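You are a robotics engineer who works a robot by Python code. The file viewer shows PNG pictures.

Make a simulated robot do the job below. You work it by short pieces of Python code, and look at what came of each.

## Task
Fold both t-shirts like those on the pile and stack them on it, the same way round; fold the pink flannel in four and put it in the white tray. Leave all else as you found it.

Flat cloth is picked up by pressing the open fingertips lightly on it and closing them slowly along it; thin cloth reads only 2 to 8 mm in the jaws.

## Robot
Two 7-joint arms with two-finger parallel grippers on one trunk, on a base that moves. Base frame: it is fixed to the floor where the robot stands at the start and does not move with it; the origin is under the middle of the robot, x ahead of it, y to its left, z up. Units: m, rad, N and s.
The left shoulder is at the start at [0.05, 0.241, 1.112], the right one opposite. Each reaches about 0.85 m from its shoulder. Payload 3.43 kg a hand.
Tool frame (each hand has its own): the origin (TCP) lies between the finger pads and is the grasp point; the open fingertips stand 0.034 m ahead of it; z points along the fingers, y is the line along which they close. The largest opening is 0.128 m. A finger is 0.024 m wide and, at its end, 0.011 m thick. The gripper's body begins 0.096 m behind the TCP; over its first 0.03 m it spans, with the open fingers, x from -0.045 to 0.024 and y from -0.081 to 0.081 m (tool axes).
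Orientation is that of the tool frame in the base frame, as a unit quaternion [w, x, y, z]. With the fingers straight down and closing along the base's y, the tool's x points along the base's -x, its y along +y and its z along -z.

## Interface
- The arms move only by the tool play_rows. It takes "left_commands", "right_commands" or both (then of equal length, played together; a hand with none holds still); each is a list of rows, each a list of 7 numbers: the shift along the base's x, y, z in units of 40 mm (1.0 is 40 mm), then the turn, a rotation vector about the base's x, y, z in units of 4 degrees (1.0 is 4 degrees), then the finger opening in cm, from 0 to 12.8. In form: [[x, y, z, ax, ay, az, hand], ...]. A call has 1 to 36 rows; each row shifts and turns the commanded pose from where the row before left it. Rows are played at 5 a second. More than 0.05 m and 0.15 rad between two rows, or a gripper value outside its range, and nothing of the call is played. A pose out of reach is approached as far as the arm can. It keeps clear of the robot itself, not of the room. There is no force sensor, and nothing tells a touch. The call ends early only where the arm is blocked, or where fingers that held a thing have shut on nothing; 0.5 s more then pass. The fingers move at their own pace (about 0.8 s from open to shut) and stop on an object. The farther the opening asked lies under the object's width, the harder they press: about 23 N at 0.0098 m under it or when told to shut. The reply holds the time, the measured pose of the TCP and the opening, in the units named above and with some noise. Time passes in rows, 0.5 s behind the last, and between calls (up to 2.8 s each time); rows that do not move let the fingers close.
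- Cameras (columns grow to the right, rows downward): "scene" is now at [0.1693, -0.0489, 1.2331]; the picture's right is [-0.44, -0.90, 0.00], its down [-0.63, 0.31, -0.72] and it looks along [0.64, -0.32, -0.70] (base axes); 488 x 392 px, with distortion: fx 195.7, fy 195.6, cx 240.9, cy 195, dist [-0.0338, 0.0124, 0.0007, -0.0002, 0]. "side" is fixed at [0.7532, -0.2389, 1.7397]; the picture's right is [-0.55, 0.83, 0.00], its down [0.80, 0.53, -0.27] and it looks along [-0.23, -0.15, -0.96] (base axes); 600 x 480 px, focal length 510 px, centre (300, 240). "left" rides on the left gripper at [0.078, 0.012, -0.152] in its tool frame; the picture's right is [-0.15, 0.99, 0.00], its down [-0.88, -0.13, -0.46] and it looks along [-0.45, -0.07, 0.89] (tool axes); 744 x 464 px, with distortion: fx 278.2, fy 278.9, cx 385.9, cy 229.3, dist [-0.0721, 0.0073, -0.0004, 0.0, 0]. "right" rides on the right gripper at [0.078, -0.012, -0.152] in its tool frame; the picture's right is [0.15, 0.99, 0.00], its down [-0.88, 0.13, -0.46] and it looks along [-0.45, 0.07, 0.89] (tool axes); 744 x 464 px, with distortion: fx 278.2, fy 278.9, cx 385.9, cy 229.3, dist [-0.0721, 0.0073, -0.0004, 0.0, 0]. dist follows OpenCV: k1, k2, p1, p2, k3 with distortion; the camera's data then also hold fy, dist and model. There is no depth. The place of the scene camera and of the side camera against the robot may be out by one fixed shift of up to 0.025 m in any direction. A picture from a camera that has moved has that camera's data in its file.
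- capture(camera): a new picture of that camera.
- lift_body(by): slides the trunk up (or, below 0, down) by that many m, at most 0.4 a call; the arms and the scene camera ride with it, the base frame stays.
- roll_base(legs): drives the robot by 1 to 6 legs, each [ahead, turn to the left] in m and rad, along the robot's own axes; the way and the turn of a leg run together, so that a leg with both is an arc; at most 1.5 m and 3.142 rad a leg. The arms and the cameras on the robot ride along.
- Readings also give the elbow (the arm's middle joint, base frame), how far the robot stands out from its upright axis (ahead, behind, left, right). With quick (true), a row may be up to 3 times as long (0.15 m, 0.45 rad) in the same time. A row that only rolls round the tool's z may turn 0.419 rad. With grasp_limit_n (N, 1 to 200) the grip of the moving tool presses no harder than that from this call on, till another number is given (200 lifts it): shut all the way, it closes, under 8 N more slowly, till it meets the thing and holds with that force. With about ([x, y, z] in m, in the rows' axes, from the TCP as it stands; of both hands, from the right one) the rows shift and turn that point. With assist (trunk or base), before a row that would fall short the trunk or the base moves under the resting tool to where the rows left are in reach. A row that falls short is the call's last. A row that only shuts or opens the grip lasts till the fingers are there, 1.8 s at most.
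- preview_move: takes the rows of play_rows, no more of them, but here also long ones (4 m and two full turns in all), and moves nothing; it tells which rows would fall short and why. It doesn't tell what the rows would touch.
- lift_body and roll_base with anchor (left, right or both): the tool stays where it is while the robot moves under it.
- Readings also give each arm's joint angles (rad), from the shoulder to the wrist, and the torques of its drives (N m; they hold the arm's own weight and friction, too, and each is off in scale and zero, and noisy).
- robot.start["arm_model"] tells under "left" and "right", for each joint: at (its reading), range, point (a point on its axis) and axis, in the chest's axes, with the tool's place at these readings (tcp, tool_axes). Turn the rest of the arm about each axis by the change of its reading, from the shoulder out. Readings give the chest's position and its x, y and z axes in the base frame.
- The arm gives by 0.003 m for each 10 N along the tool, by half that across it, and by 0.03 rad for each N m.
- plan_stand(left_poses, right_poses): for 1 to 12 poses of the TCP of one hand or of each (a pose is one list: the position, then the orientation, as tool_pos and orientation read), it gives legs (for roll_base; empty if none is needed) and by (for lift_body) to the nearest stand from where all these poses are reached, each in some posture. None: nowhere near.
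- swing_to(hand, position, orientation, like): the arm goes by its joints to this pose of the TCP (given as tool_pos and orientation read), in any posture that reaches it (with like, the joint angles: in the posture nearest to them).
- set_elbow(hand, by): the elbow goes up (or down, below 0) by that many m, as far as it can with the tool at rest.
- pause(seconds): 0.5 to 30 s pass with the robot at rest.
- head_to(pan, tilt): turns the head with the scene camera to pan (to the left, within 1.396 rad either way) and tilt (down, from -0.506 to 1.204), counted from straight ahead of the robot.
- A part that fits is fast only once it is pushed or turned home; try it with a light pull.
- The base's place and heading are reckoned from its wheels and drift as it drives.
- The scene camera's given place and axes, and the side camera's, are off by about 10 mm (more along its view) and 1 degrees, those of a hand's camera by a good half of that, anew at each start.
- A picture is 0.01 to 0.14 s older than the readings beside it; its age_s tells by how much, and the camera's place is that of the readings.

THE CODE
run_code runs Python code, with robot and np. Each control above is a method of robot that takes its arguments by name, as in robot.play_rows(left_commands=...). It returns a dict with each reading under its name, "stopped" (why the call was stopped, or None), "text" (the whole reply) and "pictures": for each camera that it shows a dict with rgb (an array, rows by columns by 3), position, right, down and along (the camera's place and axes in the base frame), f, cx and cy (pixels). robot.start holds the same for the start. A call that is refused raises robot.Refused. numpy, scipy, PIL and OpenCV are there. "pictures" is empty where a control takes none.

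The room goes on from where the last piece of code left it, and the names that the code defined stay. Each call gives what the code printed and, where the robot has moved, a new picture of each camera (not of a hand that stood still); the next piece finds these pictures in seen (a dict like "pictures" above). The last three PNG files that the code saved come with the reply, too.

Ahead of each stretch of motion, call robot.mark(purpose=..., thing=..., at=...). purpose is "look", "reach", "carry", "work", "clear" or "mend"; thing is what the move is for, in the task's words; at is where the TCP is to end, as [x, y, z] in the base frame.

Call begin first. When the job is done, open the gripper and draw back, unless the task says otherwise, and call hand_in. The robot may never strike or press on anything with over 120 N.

Request:
begin()

```text
The code runs in /workdir/runs/start0.
time_s: 0.0
left_tool_pos: [0.3682, -0.0572, 1.0342]
left_orientation: [-0.001, 0.0, 1.0, 0.0]
left_width: 0.128
left_joint angles: [1.941, 0.056, -1.47, 1.548, 1.941, -1.693, 1.534]
left_joint torques: [8.68, 2.54, 5.3, -2.05, 0.06, -0.25, 0.08]
left_elbow: [0.339, 0.239, 1.226]
right_tool_pos: [0.3634, -0.4507, 1.0041]
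right_orientation: [0.0, 0.0, 1.0, -0.001]
right_width: 0.128
right_joint angles: [2.655, 1.424, -2.335, 1.855, -1.353, 1.833, -2.738]
right_joint torques: [6.08, -9.62, 5.34, -1.28, -0.12, 0.0, -0.08]
right_elbow: [0.09, -0.546, 1.158]
trunk travel left (down, up): [-0.283, 0.118]
robot x, y, heading: [0.0043, 0.0, -0.001]
stands out: [0.42, 0.28, 0.3, 0.61]
chest position: [0.0, 0.0, 1.1122]
chest axes: [[1.0, 0.0, 0.0], [0.0, 1.0, 0.0], [0.0, 0.0, 1.0]]
head pan, tilt: [-0.457, 0.771]
at 0 s; pictures: scene, right, left, side
```

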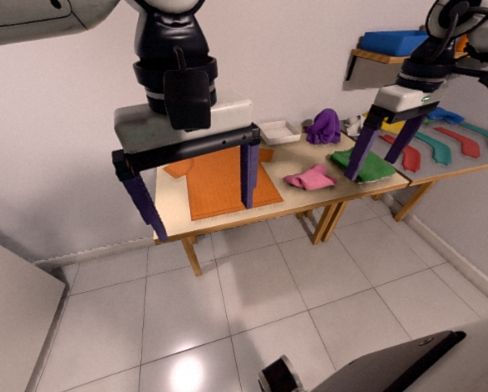

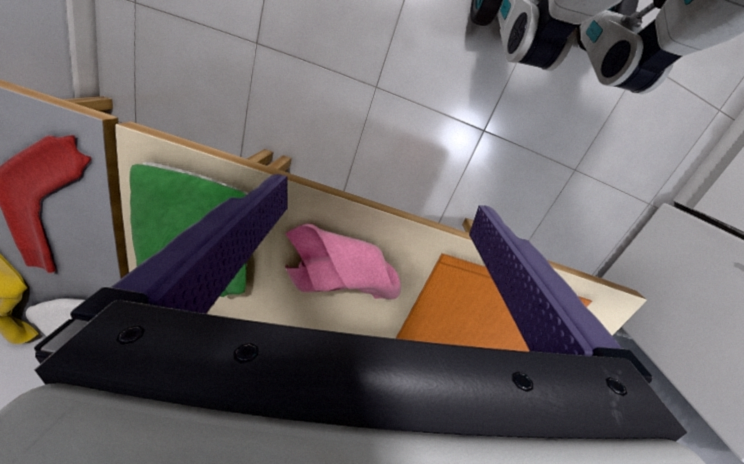

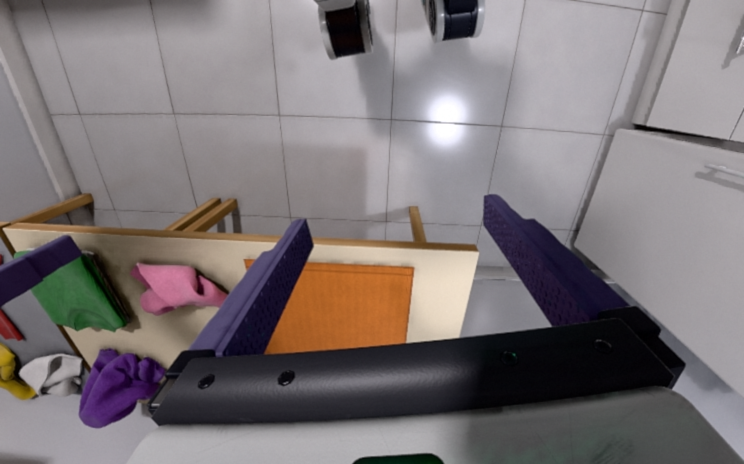

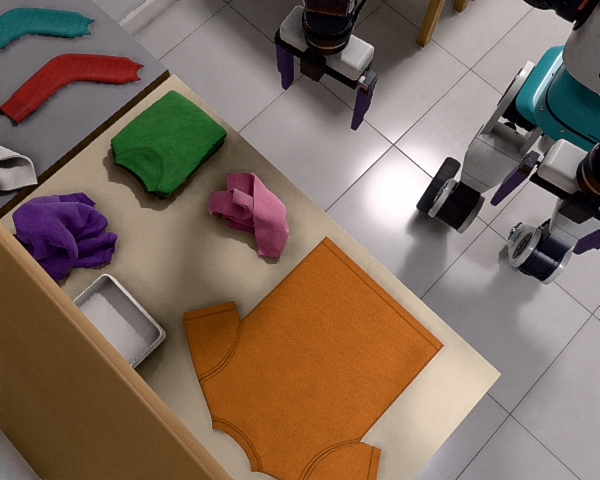

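```python
import numpy as np, cv2
from PIL import Image
S=robot.start
print(S.keys())
for k,v in S.items():
    if k not in('pictures','text'): print(k,v)
for c,p in S['pictures'].items():
    print(c,{k:(v if k!='rgb' else v.shape) for k,v in p.items()})
def save(name,rgb,box=None,s=2):
    im=Image.fromarray(np.asarray(rgb).astype(np.uint8))
    if box: im=im.crop(box)
    im=im.resize((int(im.width*s),int(im.height*s)),Image.LANCZOS); im.save(name)
save('side0.png',S['pictures']['side']['rgb'],s=2.5)
save('scene0.png',S['pictures']['scene']['rgb'],(130,60,488,280),s=4)
save('side0b.png',S['pictures']['side']['rgb'],(0,60,320,320),s=4.5)
```

```text
dict_keys(['stopped', 'text', 'time_s', 'left_tool_pos', 'left_orientation', 'left_width', 'left_joint angles', 'left_joint torques', 'left_elbow', 'right_tool_pos', 'right_orientation', 'right_width', 'right_joint angles', 'right_joint torques', 'right_elbow', 'trunk travel left (down, up)', 'robot x, y, heading', 'stands out', 'chest position', 'chest axes', 'head pan, tilt', 'pictures', 'arm_model'])
stopped None
time_s 0.0
left_tool_pos [0.3682, -0.0572, 1.0342]
left_orientation [-0.001, 0.0, 1.0, 0.0]
left_width 0.128
left_joint angles [1.941, 0.056, -1.47, 1.548, 1.941, -1.693, 1.534]
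left_joint torques [8.68, 2.54, 5.3, -2.05, 0.06, -0.25, 0.08]
left_elbow [0.339, 0.239, 1.226]
right_tool_pos [0.3634, -0.4507, 1.0041]
right_orientation [0.0, 0.0, 1.0, -0.001]
right_width 0.128
right_joint angles [2.655, 1.424, -2.335, 1.855, -1.353, 1.833, -2.738]
right_joint torques [6.08, -9.62, 5.34, -1.28, -0.12, 0.0, -0.08]
right_elbow [0.09, -0.546, 1.158]
trunk travel left (down, up) [-0.283, 0.118]
robot x, y, heading [0.0043, 0.0, -0.001]
stands out [0.42, 0.28, 0.3, 0.61]
chest position [0.0, 0.0, 1.1122]
chest axes [[1.0, 0.0, 0.0], [0.0, 1.0, 0.0], [0.0, 0.0, 1.0]]
head pan, tilt [-0.457, 0.771]
arm_model {'left': {'at': [1.94081, 0.05655, -1.46992, 1.54898, 1.94133, -1.69297, 1.53432], 'range': [[-1.15192, 2.96706], [-0.40143, 2.56563], [-2.56563, 2.56563], [0.03491, 2.51327], [-2.86234, 2.86234], [-2.00713, 2.00713], [-3.00197, 3.00197]], 'point': [[0.05, 0.1767, 0.0], [0.05, 0.2411, 0.0], [0.1366, 0.2464, 0.0336], [0.3389, 0.2388, 0.1142], [0.361, 0.1451, 0.1331], [0.3684, -0.0572, 0.158], [0.3683, -0.0572, 0.103]], 'axis': [[0.0, -1.0, 0.0], [-0.3617, 0.0, 0.9323], [-0.9308, -0.0565, -0.3611], [0.3651, -0.1006, -0.9255], [-0.0363, 0.9919, -0.1221], [-0.9993, -0.0365, 0.001], [0.001, 0.0002, 1.0]], 'slides': [False, False, False, False, False, False, False], 'tcp': [0.3681, -0.0572, -0.078], 'tool_axes': [[-1.0, -0.0001, 0.001], [-0.0001, 1.0, -0.0002], [-0.001, -0.0002, -1.0]]}, 'right': {'at': [2.65517, 1.42401, -2.33595, 1.85511, -1.35228, 1.83225, -2.73912], 'range': [[-1.15192, 2.96706], [-0.40143, 2.56563], [-2.56563, 2.56563], [0.03491, 2.51327], [-2.86234, 2.86234], [-2.00713, 2.00713], [-3.00197, 3.00197]], 'point': [[0.05, -0.1768, 0.0], [0.05, -0.2412, 0.0], [0.0564, -0.3331, 0.012], [0.0901, -0.5457, 0.0462], [0.182, -0.5277, 0.0752], [0.3633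, -0.4504, 0.128], [0.3634, -0.4505, 0.073]], 'axis': [[0.0, -1.0, 0.0], [0.884, 0.0, -0.4674], [0.0684, -0.9892, 0.1293], [-0.3174, 0.1013, 0.9429], [0.8887, 0.3788, 0.2584], [-0.3919, 0.92, -0.0009], [0.0003, -0.0009, -1.0]], 'slides': [False, False, False, False, False, False, False], 'tcp': [0.3634, -0.4507, -0.108], 'tool_axes': [[-1.0, -0.0002, -0.0003], [-0.0002, 1.0, -0.0009], [0.0003, -0.0009, -1.0]]}}
scene {'position': array([ 0.1693, -0.0489,  1.2331]), 'right': array([-0.4418, -0.8971,  0.    ]), 'down': array([-0.6251,  0.3078, -0.7173]), 'along': array([ 0.6435, -0.3169, -0.6968]), 'f': 195.7, 'cx': 240.9, 'cy': 195.0, 'fy': 195.6, 'dist': array([-0.0338,  0.0124,  0.0007, -0.0002,  0.    ]), 'model': 'radial', 'age_s': 0.046, 'rgb': (392, 488, 3)}
right {'position': array([ 0.2868, -0.4608,  1.1563]), 'right': array([-1.467e-01,  9.892e-01, -9.000e-04]), 'down': array([0.8807, 0.1311, 0.4553]), 'along': array([ 0.4505,  0.066 , -0.8903]), 'f': 278.2, 'cx': 385.9, 'cy': 229.3, 'fy': 278.9, 'dist': array([-0.0721,  0.0073, -0.0004,  0.    ,  0.    ]), 'model': 'radial', 'age_s': 0.045, 'rgb': (464, 744, 3)}
left {'position': array([ 0.2896, -0.0456,  1.1855]), 'right': array([ 1.463e-01,  9.892e-01, -5.000e-04]), 'down': array([ 0.8815, -0.1302,  0.454 ]), 'along': array([ 0.4489, -0.0669, -0.891 ]), 'f': 278.2, 'cx': 385.9, 'cy': 229.3, 'fy': 278.9, 'dist': array([-0.0721,  0.0073, -0.0004,  0.    ,  0.    ]), 'model': 'radial', 'age_s': 0.043, 'rgb': (464, 744, 3)}
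side {'position': array([ 0.7532, -0.2389,  1.7397]), 'right': array([-0.554 ,  0.8325,  0.    ]), 'down': array([ 0.8009,  0.5329, -0.2732]), 'along': array([-0.2275, -0.1514, -0.962 ]), 'f': 510.4, 'cx': 300.0, 'cy': 240.0, 'age_s': 0.087, 'rgb': (480, 600, 3)}
at 0 s; pictures: side0.png, scene0.png, side0b.png
```

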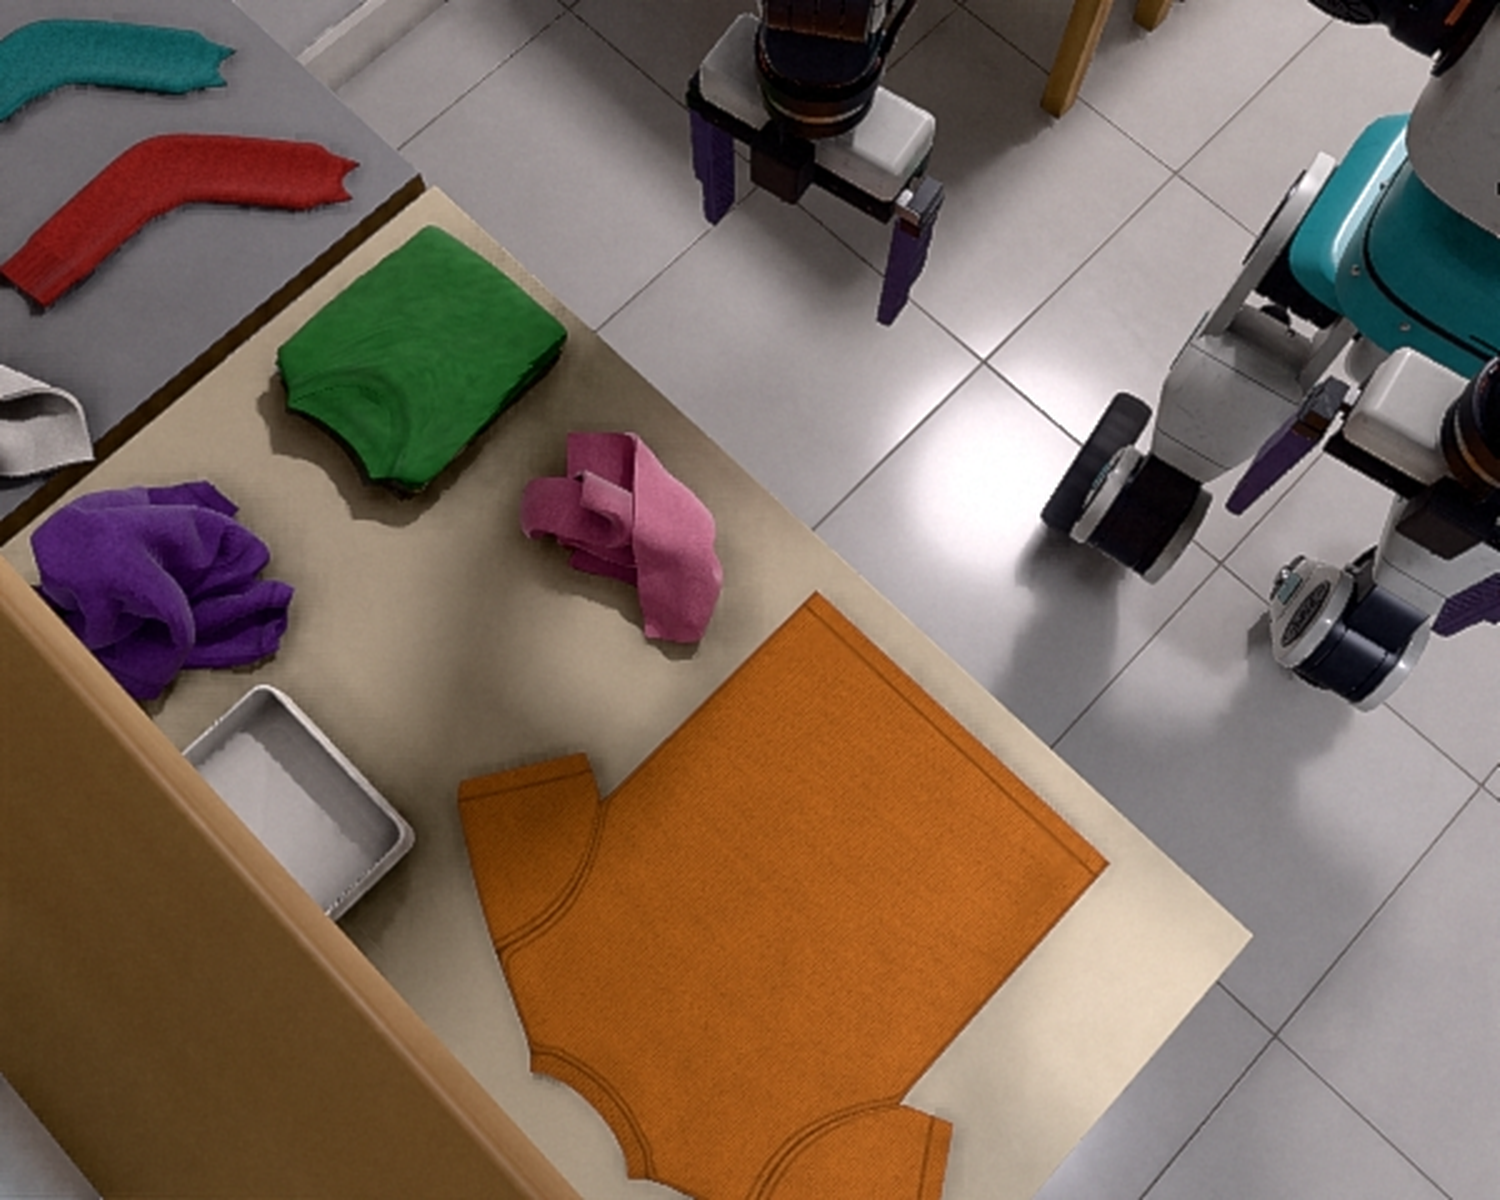

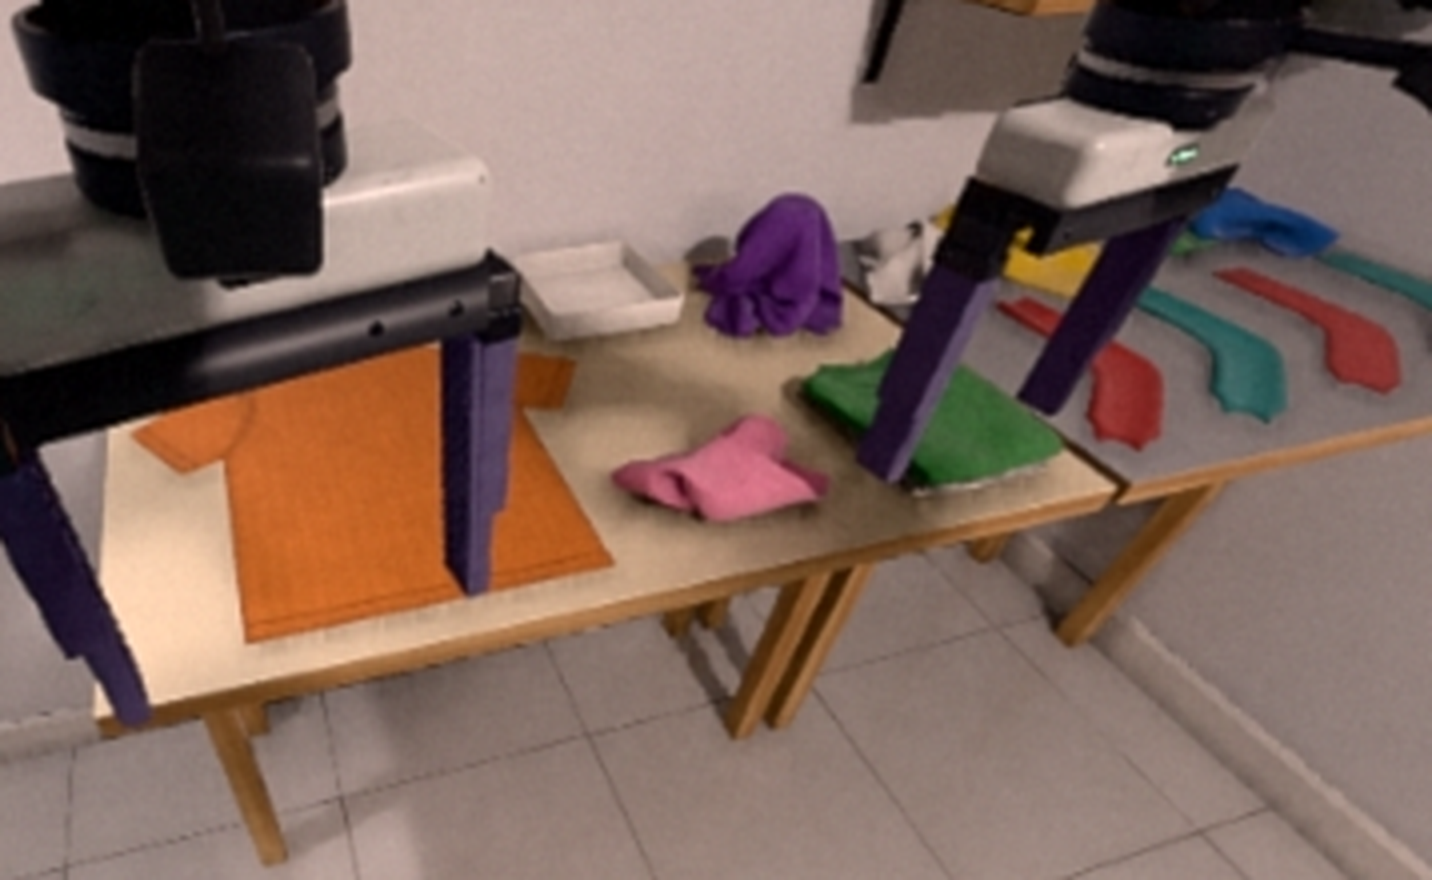

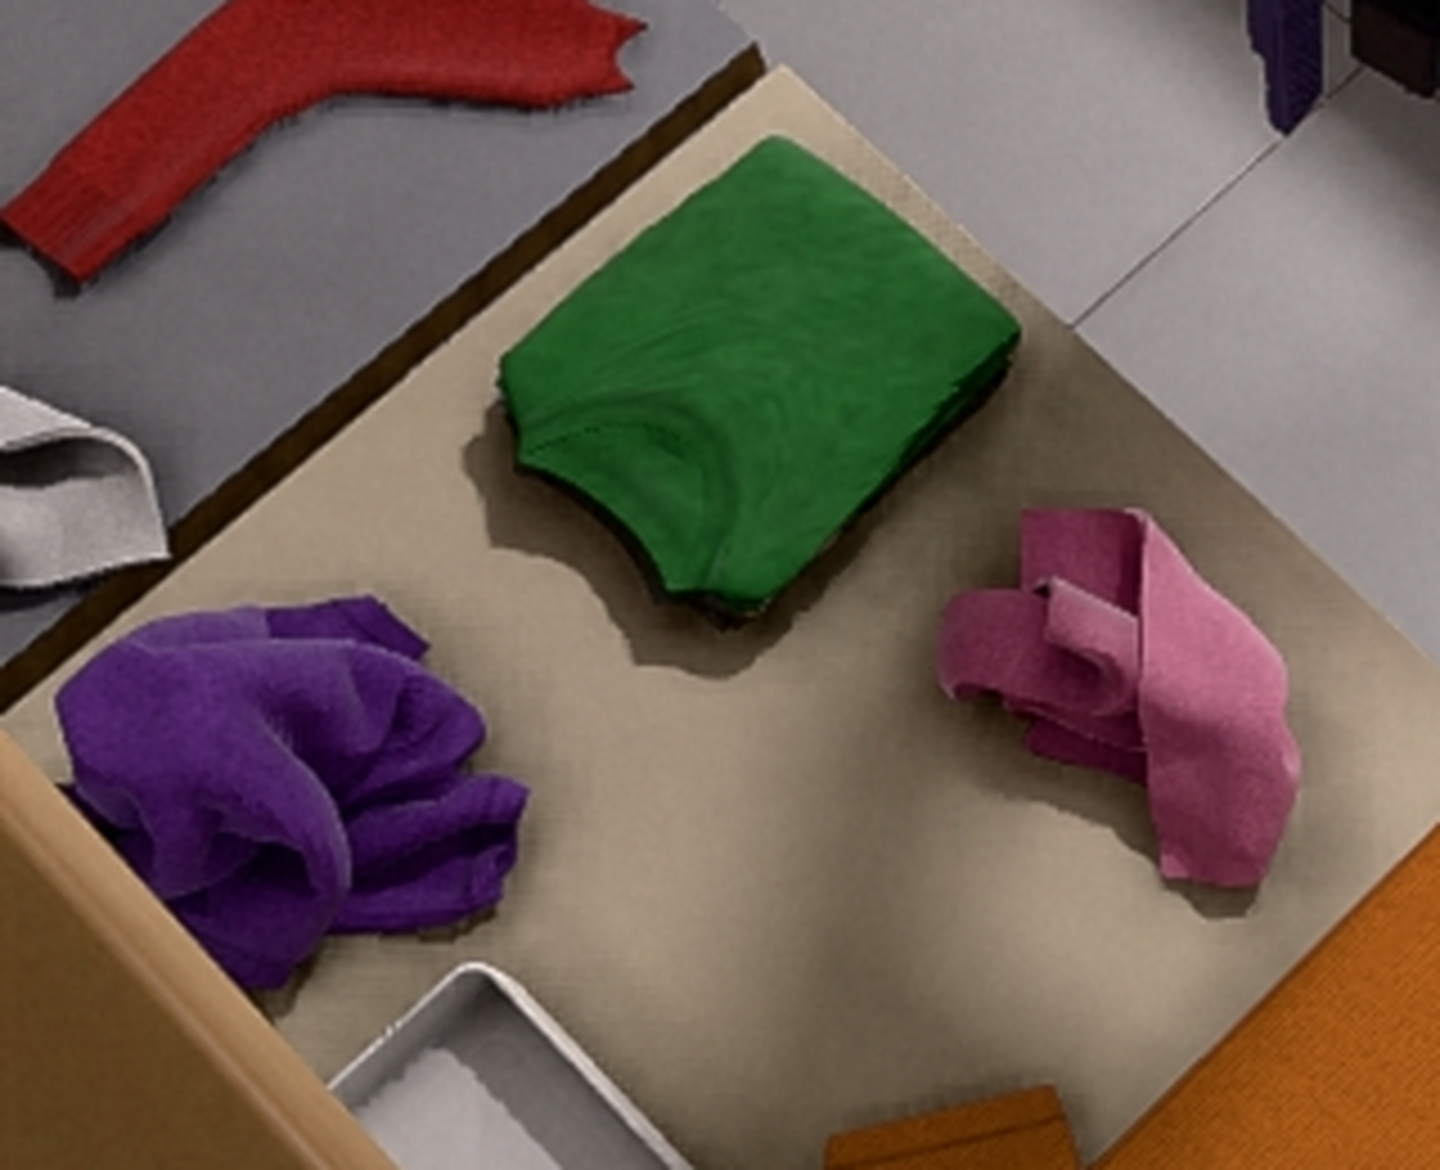

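```python
def ray(p,u,v):
    fx=p['f']; fy=p.get('fy',fx)
    if 'dist' in p and p['dist'] is not None:
        K=np.array([[fx,0,p['cx']],[0,fy,p['cy']],[0,0,1]])
        x,y=cv2.undistortPointsIter(np.array([[[u,v]]],float),K,np.array(p['dist'],float),None,None,(cv2.TERM_CRITERIA_COUNT|cv2.TERM_CRITERIA_EPS,50,1e-9))[0,0]
    else: x,y=(u-p['cx'])/fx,(v-p['cy'])/fy
    d=x*np.array(p['right'])+y*np.array(p['down'])+np.array(p['along'])
    return np.array(p['position']),d/np.linalg.norm(d)
def onz(p,u,v,z):
    o,d=ray(p,u,v); return o+d*(z-o[2])/d[2]
def proj(p,P):
    P=np.atleast_2d(P)-np.array(p['position'])
    z=P@np.array(p['along']); x=P@np.array(p['right'])/z; y=P@np.array(p['down'])/z
    if 'dist' in p and p['dist'] is not None:
        k1,k2,p1,p2,k3=p['dist']; r2=x*x+y*y; k=1+k1*r2+k2*r2**2+k3*r2**3
        x,y=x*k+2*p1*x*y+p2*(r2+2*x*x), y*k+p1*(r2+2*y*y)+2*p2*x*y
    return np.c_[p['cx']+p['f']*x,p['cy']+p.get('fy',p['f'])*y]
def tri(obs):
    A=np.zeros((3,3));b=np.zeros(3);R=[]
    for p,u,v in obs:
        o,d=ray(p,u,v);M=np.eye(3)-np.outer(d,d);A+=M;b+=M@o;R.append((o,M))
    X=np.linalg.solve(A,b)
    return X.round(4),[round(float(np.linalg.norm(M@(X-o))),4) for o,M in R]
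P0=S['pictures']
sd,sc,L0,R0=P0['side'],P0['scene'],P0['left'],P0['right']
save('l0.png',L0['rgb'],(0,170,520,440),s=3)
save('r0.png',R0['rgb'],(0,70,700,370),s=2.2)
print('table FL',tri([(sd,500.5,374),(L0,477.5,251),(R0,647,299)]))
print('hem L',tri([(sd,443.5,345),(L0,413.5,267.5),(sc,130+247/4,60+641/4)]))
print('hem R',tri([(sd,326.5,236.5),(R0,442,254.5),(L0,245,260),(sc,130+612/4,60+565/4)]))
print('table FR',tri([(sd,174,74.5),(R0,116,124),(sc,130+1118/4,60+487/4)]))
```

```text
table FL (array([0.5408, 0.0573, 0.7978]), [0.0086, 0.011, 0.003])
hem L (array([ 0.5512, -0.0593,  0.7991]), [0.0019, 0.0219, 0.0201])
hem R (array([ 0.5004, -0.3428,  0.7922]), [0.0082, 0.0014, 0.0215, 0.0144])
table FR (array([ 0.3717, -0.8134,  0.7917]), [0.0012, 0.0029, 0.0022])
at 0 s; pictures: l0.png, r0.png
```

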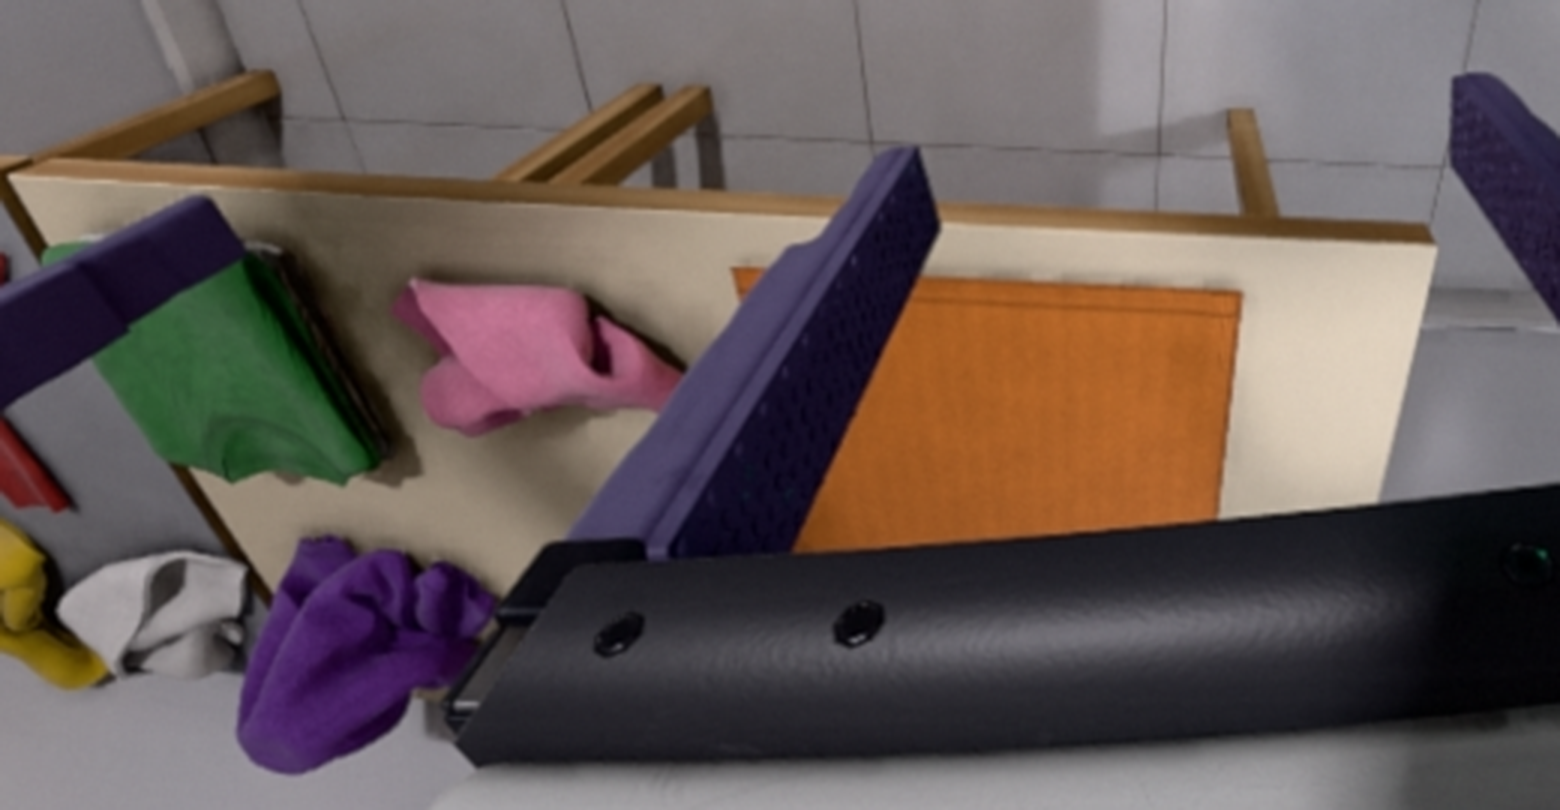

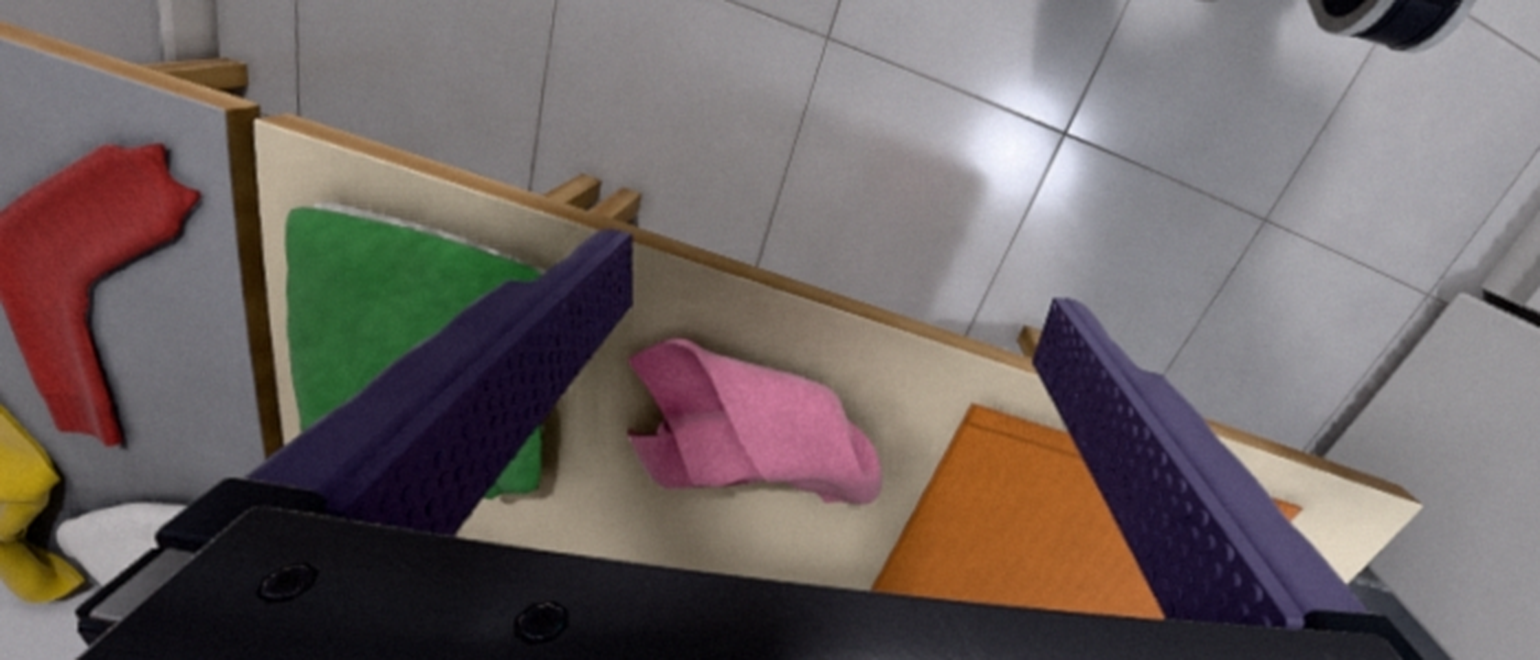

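```python
from scipy.optimize import least_squares
from scipy.spatial.transform import Rotation as Rot
def adj(p,x):
    q=dict(p); R=Rot.from_rotvec(x[3:]).as_matrix()
    q['position']=np.array(p['position'])+x[:3]
    for k in('right','down','along'): q[k]=R@np.array(p[k])
    return q
# correspondences on the table plane
obs={
 'FL':{'side':(500.5,374),'left':(1436/3,170+245/3),'right':(1421/2.2,70+504/2.2),'scene':(130+95/4,60+718/4)},
 'FR':{'side':(780/4.5,60+65/4.5),'left':(10/3,170+177/3),'right':(255/2.2,70+121/2.2),'scene':(130+1118/4,60+487/4)},
 'hL':{'side':(1109/2.5,863/2.5),'left':(1242/3,170+294/3),'right':(1301/2.2,70+508/2.2),'scene':(130+247/4,60+641/4)},
 'hR':{'side':(816/2.5,591/2.5),'left':(732/3,170+267/3),'right':(974/2.2,70+404/2.2),'scene':(130+612/4,60+565/4)},
 'slR':{'side':(585/2.5,754/2.5),'scene':(130+563/4,60+408/4)},
 'slR2':{'side':(458/2.5,785/2.5),'scene':(130+576/4,60+359/4)},
 'slL':{'side':(952/2.5,1124/2.5),'scene':(130+182/4,60+473/4)},
 'apL':{'side':(902/2.5,1101/2.5),'scene':(130+224/4,60+458/4)},
}
cams=['side','scene','left','right']
names=list(obs)
def res(x):
    r=[]; z=x[24]
    for i,c in enumerate(cams):
        sp,sr=(0.015,0.017) if i<2 else (0.005,0.01)
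        r+=list(x[6*i:6*i+3]/sp)+list(x[6*i+3:6*i+6]/sr)
    for j,n in enumerate(names):
        X=np.r_[x[25+2*j:27+2*j],z]
        for c,uv in obs[n].items():
            i=cams.index(c); r+=list((proj(adj(P0[c],x[6*i:6*i+6]),X)[0]+0.5-np.array(uv))/0.7)
    return np.array(r)
x0=np.r_[np.zeros(24),0.795,np.concatenate([onz(sd,*obs[n]['side'],0.795)[:2] for n in names])]
so=least_squares(res,x0); x=so.x
print(x[:24].reshape(4,6).round(4),x[24]); print({n:x[25+2*j:27+2*j].round(3) for j,n in enumerate(names)}); print(np.abs(so.fun[24:]).max())
cov=np.linalg.inv(so.jac.T@so.jac); print('sd z',cov[24,24]**.5)
CAL={c:x[6*i:6*i+6].copy() for i,c in enumerate(cams)}
ZT=x[24]
FL=x[25:27];FR=x[27:29]; ev=(FL-FR)/np.linalg.norm(FL-FR); eu=np.array([ev[1],-ev[0]]); print(np.linalg.norm(FL-FR),eu,np.degrees(np.arctan2(eu[1],eu[0])))
O=(FL+FR)/2
def W(u,v,z=0): return np.r_[O+u*eu+v*ev,ZT+z]
def T(P): P=np.array(P); return np.array([(P[:2]-O)@eu,(P[:2]-O)@ev,P[2]-ZT])
def top(p,name=None,ur=(-0.1,0.6),vr=(-0.55,0.55),z=0,s=1400,grid=True):
    us=np.arange(ur[1],ur[0],-1/s); vs=np.arange(vr[1],vr[0],-1/s)
    V,U=np.meshgrid(vs,us)
    X=np.c_[O[0]+U.ravel()*eu[0]+V.ravel()*ev[0],O[1]+U.ravel()*eu[1]+V.ravel()*ev[1],np.full(U.size,ZT+z)]
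    uv=proj(p,X).astype(np.float32).reshape(*U.shape,2)
    im=cv2.remap(np.asarray(p['rgb']).astype(np.uint8),uv[...,0],uv[...,1],cv2.INTER_CUBIC)
    if grid:
        ov=im.copy()
        for u in np.arange(np.ceil(ur[0]*20)/20,ur[1],0.05):
            y=int((ur[1]-u)*s); cv2.line(ov,(0,y),(im.shape[1],y),(255,255,255),1); cv2.putText(im,'%.2f'%u,(2,y-2),0,0.5,(0,255,255),1);cv2.putText(ov,'%.2f'%u,(2,y-2),0,0.5,(0,255,255),1)
        for v in np.arange(np.ceil(vr[0]*20)/20,vr[1],0.05):
            xx=int((vr[1]-v)*s); cv2.line(ov,(xx,0),(xx,im.shape[0]),(255,255,255),1); cv2.putText(im,'%.2f'%v,(xx+2,14),0,0.5,(0,255,255),1);cv2.putText(ov,'%.2f'%v,(xx+2,14),0,0.5,(0,255,255),1)
        im=cv2.addWeighted(im,0.75,ov,0.25,0)
    if name: Image.fromarray(im).save(name)
    return im
top(adj(sd,CAL['side']),'t0.png'); top(adj(sc,CAL['scene']),'t1.png',s=1000);
```

```text
[[ 0.0049  0.0073 -0.0005  0.0017 -0.0014 -0.0077]
 [ 0.0043  0.0214  0.0176  0.0127  0.0109 -0.0047]
 [-0.0045 -0.004   0.0019 -0.0136  0.008  -0.0063]
 [ 0.0035  0.0008 -0.0038  0.0041 -0.0011  0.004 ]] 0.791118669926494
{'FL': array([0.544, 0.06 ]), 'FR': array([ 0.375, -0.804]), 'hL': array([ 0.559, -0.05 ]), 'hR': array([ 0.501, -0.339]), 'slR': array([ 0.701, -0.417]), 'slR2': array([ 0.772, -0.482]), 'slL': array([ 0.773, -0.055]), 'apL': array([ 0.779, -0.092])}
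1.2424689462587173
sd z 0.007134888193240775
0.880615968992519 [ 0.98132083 -0.19237835] -11.09161480550962
at 0 s; pictures: t0.png, t1.png
```

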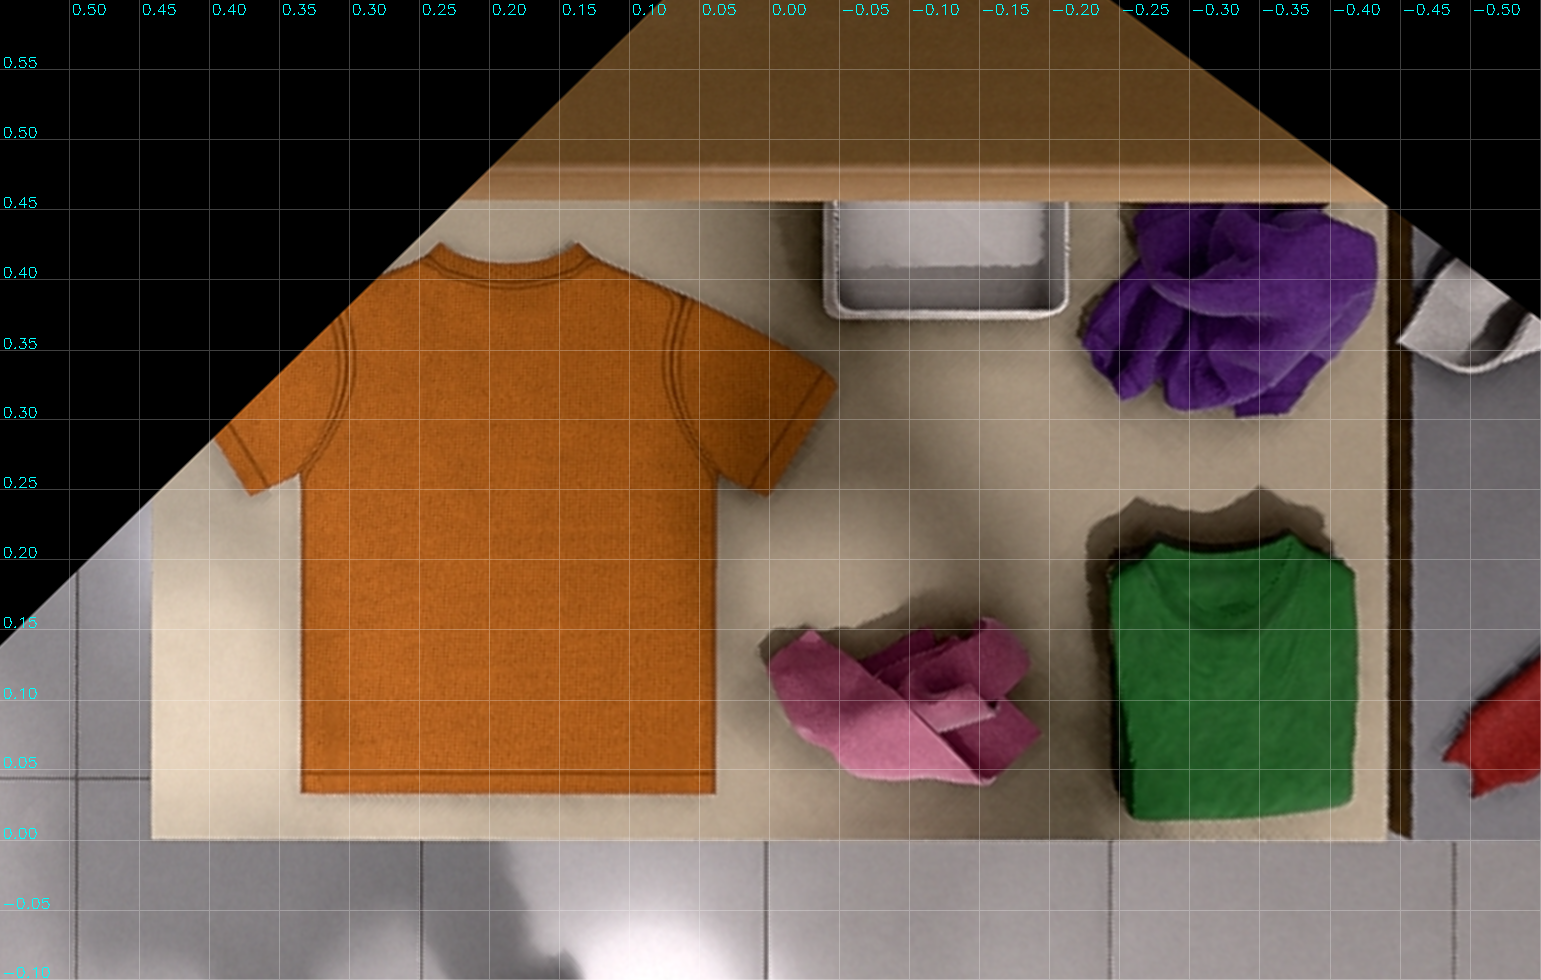

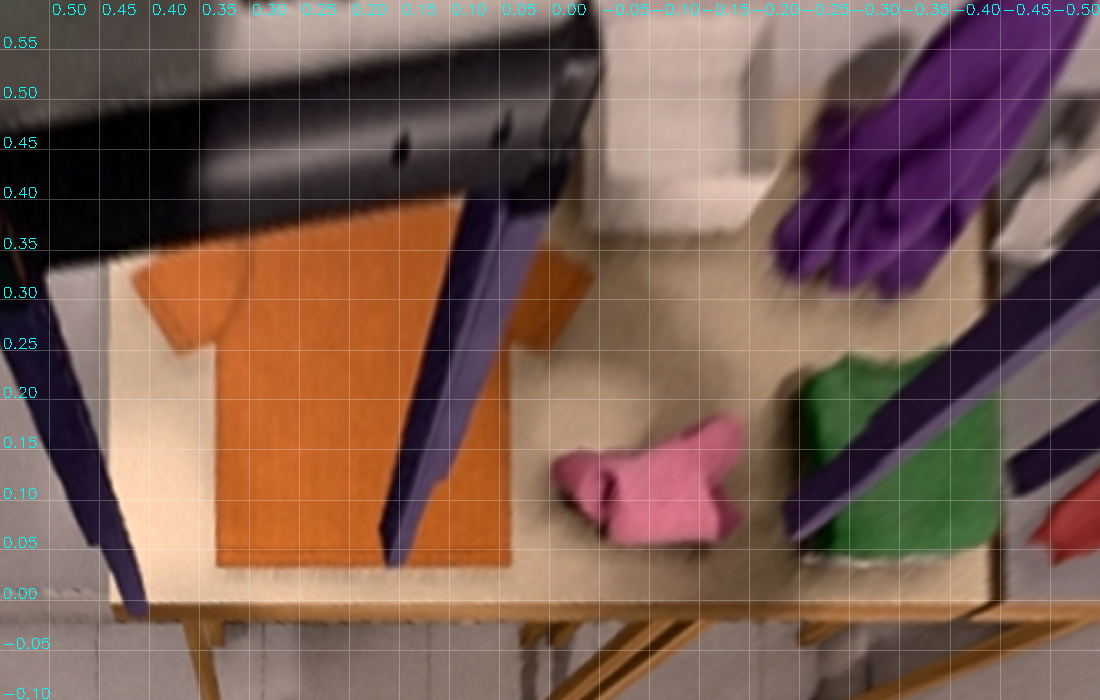

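```python
AM=S['arm_model']
def fk(h,q,full=False):
    m=AM[h]; R=np.eye(3); t=np.zeros(3); pts=[]; axs=[]
    for i in range(7):
        a=np.array(m['axis'][i]); a=a/np.linalg.norm(a); p=np.array(m['point'][i])
        pts.append(R@p+t); axs.append(R@a)
        Ri=Rot.from_rotvec(a*(q[i]-m['at'][i])).as_matrix()
        t=R@(p-Ri@p)+t; R=R@Ri
    P=R@np.array(m['tcp'])+t; RR=R@np.array(m['tool_axes']).T
    return (P,RR,np.array(pts),np.array(axs)) if full else (P,RR)
for h in('left','right'):
    P,RR,pts,axs=fk(h,AM[h]['at'],True); print(h,np.linalg.norm(pts[3]-pts[1]),np.linalg.norm(pts[5]-pts[3]),np.linalg.norm(P-pts[5]))
Lc=adj(L0,CAL['left']); Sc=adj(sc,CAL['scene']); Sd=adj(sd,CAL['side']); Rc=adj(R0,CAL['right'])
print('leg L',T(onz(Lc,1240/3,170+110/3,0)),T(onz(Sc,130+275/4,60+860/4,0)))
print('leg R',T(onz(Lc,700/3,170+88/3,0)),T(onz(Sc,130+742/4,60+738/4,0)))
print('wheels',T(onz(Sd,418,208,0.06)),T(onz(Sd,510,255,0.06)),onz(Sd,418,208,0.06),onz(Sd,510,255,0.06),onz(Sd,463,232,0.06),onz(Sd,545,283,0.06))
print('base',T([0.0043,0,0]))
print('table back',T(onz(Sc,130+675/4,60+266/4,ZT)))
# pile corners
for a,b in [((775/4.5,60+135/4.5),(288/2.2,70+211/2.2))]:
    X,e=tri([(Sd,*a),(Rc,*b)]); print('pile FR',T(X),e)
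X,e=tri([(Sd,668/4.5,60+592/4.5),(Lc,345/3,170+485/3)]); print('collar L',T(X),e)
X,e=tri([(Sd,517/4.5,60+462/4.5),(Lc,230/3,170+483/3)]); print('collar R',T(X),e)
X,e=tri([(Sd,1020/4.5,60+330/4.5),(Sc,130+925/4,60+482/4)]); print('pile FL',T(X),e)
X,e=tri([(Sd,410/2.5,840/2.5),(Sc,130+540/4,60+320/4)]); print('tray FL',T(X),e)
X,e=tri([(Sd,262/2.5,686/2.5),(Sc,130+682/4,60+296/4)]); print('tray FR',T(X),e)
X,e=tri([(Sd,90/4.5,60+720/4.5),(Sc,130+795/4,60+197/4),(Lc,280/3,170+760/3)]); print('purple top',T(X),e)
```

```text
left 0.3106608118189354 0.3006737268202861 0.23600019067788908
right 0.31058444906337473 0.30068516757565544 0.23600021186431167
leg L [ 0.24144656  0.40996661 -0.79111867] [ 0.22998379  0.41472147 -0.79111867]
leg R [ 0.24158392 -0.42975178 -0.79111867] [ 0.22522493 -0.42511415 -0.79111867]
wheels [-0.4430147   0.07866324 -0.73111867] [-0.5329159   0.4120596  -0.73111867] [ 0.03984793 -0.20962664  0.06      ] [0.01576425 0.1348372  0.06      ] [ 0.03111631 -0.03718266  0.06      ] [0.03823936 0.27642148 0.06      ]
base [-0.51822625  0.27753558 -0.79111867]
table back [ 0.49538955 -0.25406465  0.        ]
pile FR [ 0.03463852 -0.39425367  0.03028133] [0.0013, 0.0013]
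collar L [ 0.21396211 -0.26208693  0.02858133] [0.0008, 0.0008]
collar R [ 0.21971582 -0.352774    0.03258133] [0.0015, 0.0015]
pile FL [ 0.02533512 -0.24179566  0.02818133] [0.0019, 0.0019]
tray FL [ 0.37825026 -0.03035285  0.02128133] [0.006, 0.006]
tray FR [ 0.37796898 -0.19681636  0.02568133] [0.0003, 0.0003]
purple top [ 0.40796134 -0.33421293  0.11568133] [0.0019, 0.0026, 0.0025]
at 0 s; pictures: none, as the robot has not moved
```

```python
for z in(0.5,0.6,0.7,0.8,0.9,1.0): print(z,onz(Sd,517,100,z).round(3),onz(Sd,563,60,z).round(3),onz(Sd,530,5,z).round(3))
def Bmat(): return np.array([[eu[0],ev[0],0],[eu[1],ev[1],0],[0,0,1]])
R_DOWN=np.array([[-1,0,0],[0,1,0],[0,0,-1.]])
def ori(yaw=0,lu=0,lv=0):
    # tool orientation in table axes: yaw (deg) about the vertical, then fingers lean to point toward +u by lu and toward +v by lv
    return Rot.from_rotvec(np.radians([lv,-lu,0])).as_matrix()@Rot.from_euler('z',yaw,degrees=True).as_matrix()@R_DOWN
def quat(Rt):
    q=Rot.from_matrix(Bmat()@Rt).as_quat(); return [float(q[3]),float(q[0]),float(q[1]),float(q[2])]
def pose(u,v,z,Rt): return [float(a) for a in W(u,v,z)]+quat(Rt)
print(ori(0,20,0)[:,2],ori(0,0,20)[:,2])
Lp=[pose(0.30,0.38,0.034,ori()),pose(0.30,0.17,0.04,ori(0,0,30)),pose(0.055,0.06,0.034,ori()),pose(0.39,0.25,0.034,ori(-90,10))]
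Rp=[pose(0.055,0.31,0.034,ori()),pose(0.30,0.0,0.034,ori()),pose(0.39,0.12,0.034,ori(90,10)),pose(0.04,-0.31,0.07,ori(90)),pose(0.40,-0.33,0.11,ori(0,25))]
r=robot.plan_stand(left_poses=Lp,right_poses=Rp); print(r['text'] if r else r)
save('s.png',sd['rgb'],(400,0,600,300),s=4)
```

```text
0.5 [-0.192 -0.144  0.5  ] [-0.377 -0.093  0.5  ] [-0.492 -0.252  0.5  ]
0.6 [-0.116 -0.151  0.6  ] [-0.285 -0.104  0.6  ] [-0.391 -0.25   0.6  ]
0.7 [-0.039 -0.158  0.7  ] [-0.193 -0.115  0.7  ] [-0.29  -0.249  0.7  ]
0.8 [ 0.038 -0.165  0.8  ] [-0.102 -0.126  0.8  ] [-0.189 -0.247  0.8  ]
0.9 [ 0.114 -0.172  0.9  ] [-0.01  -0.137  0.9  ] [-0.089 -0.245  0.9  ]
1.0 [ 0.191 -0.179  1.   ] [ 0.081 -0.149  1.   ] [ 0.012 -0.244  1.   ]
[ 0.34202014  0.         -0.93969262] [ 0.          0.34202014 -0.93969262]
legs: None
by: None
at 0 s; pictures: scene, side, s.png
```

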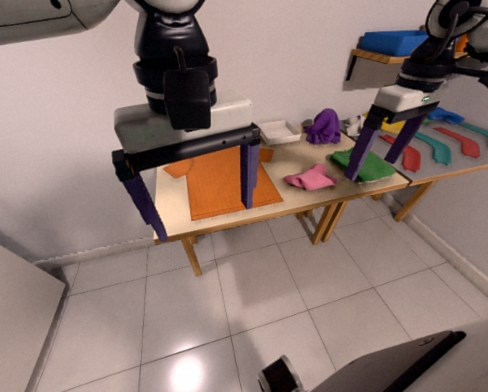

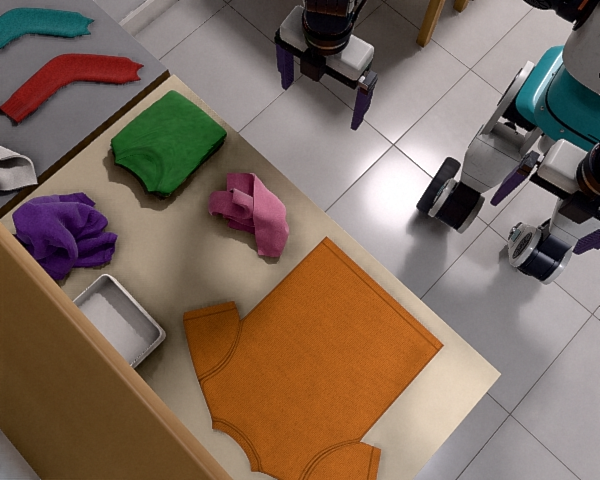

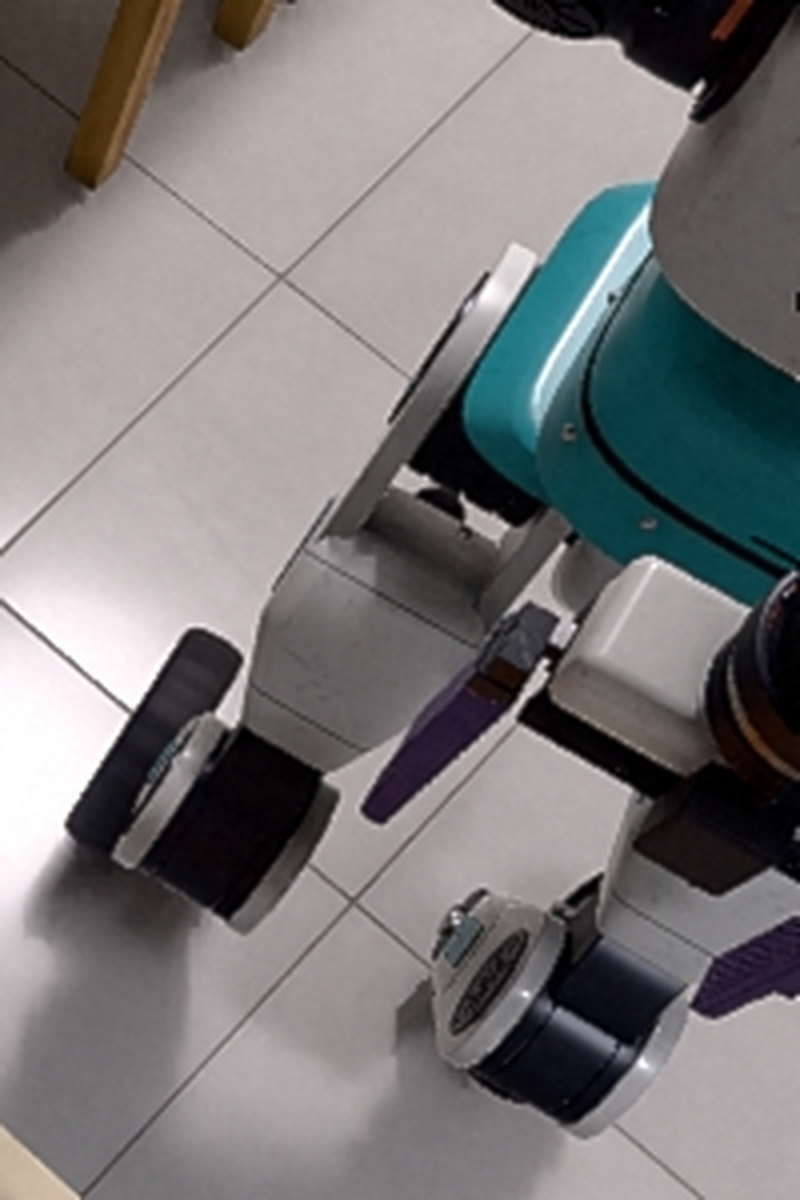

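```python
def ik(h,P,R,q0,mar=0.06,it=80,pull=None):
    rg=np.array(AM[h]['range']); lo,hi=rg[:,0]+mar,rg[:,1]-mar; q=np.clip(np.array(q0,float),lo,hi)
    for k in range(it):
        p,r,pts,axs=fk(h,q,True)
        e=np.r_[P-p,0.3*Rot.from_matrix(R@r.T).as_rotvec()]
        if np.linalg.norm(e)<3e-4: break
        J=np.r_[np.cross(axs,p-pts).T,0.3*axs.T]
        free=np.ones(7)
        for _ in range(3):
            Jf=J*free; dq=Jf.T@np.linalg.solve(Jf@Jf.T+4e-4*np.eye(6),e)
            bad=((q+dq<lo)|(q+dq>hi))&(free>0)&((q<=lo+1e-9)|(q>=hi-1e-9))
            if not bad.any(): break
            free[bad]=0
        dq*=min(1,0.3/max(np.abs(dq).max(),1e-9)); q=np.clip(q+dq,lo,hi)
    return q,np.linalg.norm(e)
def chest(u,v,z,Rt,st):
    ub,vb,hd,zc=st; Rz=Rot.from_euler('z',-hd,degrees=True).as_matrix()
    return Rz@np.array([u-ub,v-vb,ZT+z-zc]),Rz@Rt
seeds={'left':[AM['left']['at'],[1.5,0.8,-1.0,1.2,1.0,-1.4,0.8],[2.4,1.2,-2.2,1.6,1.4,-1.7,2.0],[0.8,0.6,-0.3,1.2,0.4,-1.4,0]],'right':[AM['right']['at'],[1.94,0.056,-1.47,1.55,-1.94,1.69,-1.53],[1.5,0.8,-1.0,1.2,-1.0,1.4,-0.8],[1.5,0.8,1.0,1.2,-1.0,1.4,-0.8]]}
for h in seeds: print(h,[fk(h,s)[0].round(2) for s in seeds[h]])
tests=[('left',0.30,0.38,0.034,ori()),('left',0.30,0.17,0.04,ori(0,0,30)),('left',0.055,0.06,0.034,ori()),('left',0.055,0.14,0.04,ori(0,0,-30)),('left',0.39,0.25,0.034,ori(-90,10)),('left',0.39,0.25,0.034,ori(90,10)),
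('right',0.055,0.31,0.034,ori()),('right',0.055,0.23,0.04,ori(0,0,30)),('right',0.30,0.0,0.034,ori()),('right',0.30,0.2,0.04,ori(0,0,-30)),('right',0.30,0.2,0.04,ori(0,0,0)),('right',0.39,0.12,0.034,ori(90,10)),('right',0.39,0.12,0.034,ori(-90,10)),('right',0.04,-0.31,0.07,ori(90)),('right',0.04,-0.31,0.07,ori(-90)),('right',0.40,-0.33,0.11,ori(0,25))]
st=(-0.23,0.15,0,1.09)
for h,u,v,z,Rt in tests:
    P,R=chest(u,v,z,Rt,st); b=min((ik(h,P,R,s) for s in seeds[h]),key=lambda a:round(a[1],3))
    print(h,u,v,round(b[1],3),b[0].round(2))
```

```text
left [array([ 0.37, -0.06, -0.08]), array([ 0.69,  0.41, -0.06]), array([ 0.47,  0.54, -0.08]), array([ 0.65,  0.48, -0.28])]
right [array([ 0.36, -0.45, -0.11]), array([ 0.53,  0.05, -0.02]), array([ 0.59, -0.19,  0.  ]), array([ 0.16, -0.63,  0.36])]
left 0.3 0.38 0.0 [ 1.59  0.69 -1.69  1.46  1.6  -1.46  0.77]
left 0.3 0.17 0.0 [ 1.6  -0.32 -1.96  0.66  1.6  -1.78  0.93]
left 0.055 0.06 0.0 [ 1.7  -0.08 -1.76  1.82  1.65 -1.35  1.88]
left 0.055 0.14 0.0 [ 1.47  0.62 -1.69  2.34  1.29 -0.98  1.76]
left 0.39 0.25 0.0 [ 1.56  0.25 -1.67  1.05  1.49 -1.35 -0.76]
left 0.39 0.25 0.0 [ 1.63  0.24 -1.81  1.05  1.61 -1.29  2.39]
right 0.055 0.31 0.0 [ 1.86 -0.34 -1.87  1.54 -1.27  1.2  -1.36]
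right 0.055 0.23 0.0 [ 2.16  0.06 -2.26  2.19 -1.79  0.26 -0.92]
right 0.3 0.0 0.0 [ 1.93  0.37 -2.25  1.42 -1.11  1.12 -2.32]
right 0.3 0.2 0.038 [ 1.47 -0.34 -1.57  0.7  -1.94  1.89 -2.15]
right 0.3 0.2 0.0 [ 1.81 -0.16 -2.14  0.94 -1.    1.25 -2.2 ]
right 0.39 0.12 0.0 [ 1.43  0.04 -1.4   0.87 -1.91  1.49  2.38]
right 0.39 0.12 0.0 [ 1.81 -0.07 -2.3   0.87 -0.99  1.08 -0.81]
right 0.04 -0.31 0.0 [ 1.15  1.88 -1.21  2.21 -1.49  1.46  1.92]
right 0.04 -0.31 0.0 [ 2.52  1.98 -2.27  2.21 -1.72  1.93 -1.24]
right 0.4 -0.33 0.011 [ 1.74  1.03 -1.76  1.19 -1.57  1.12 -2.94]
at 0 s; pictures: none, as the robot has not moved
```

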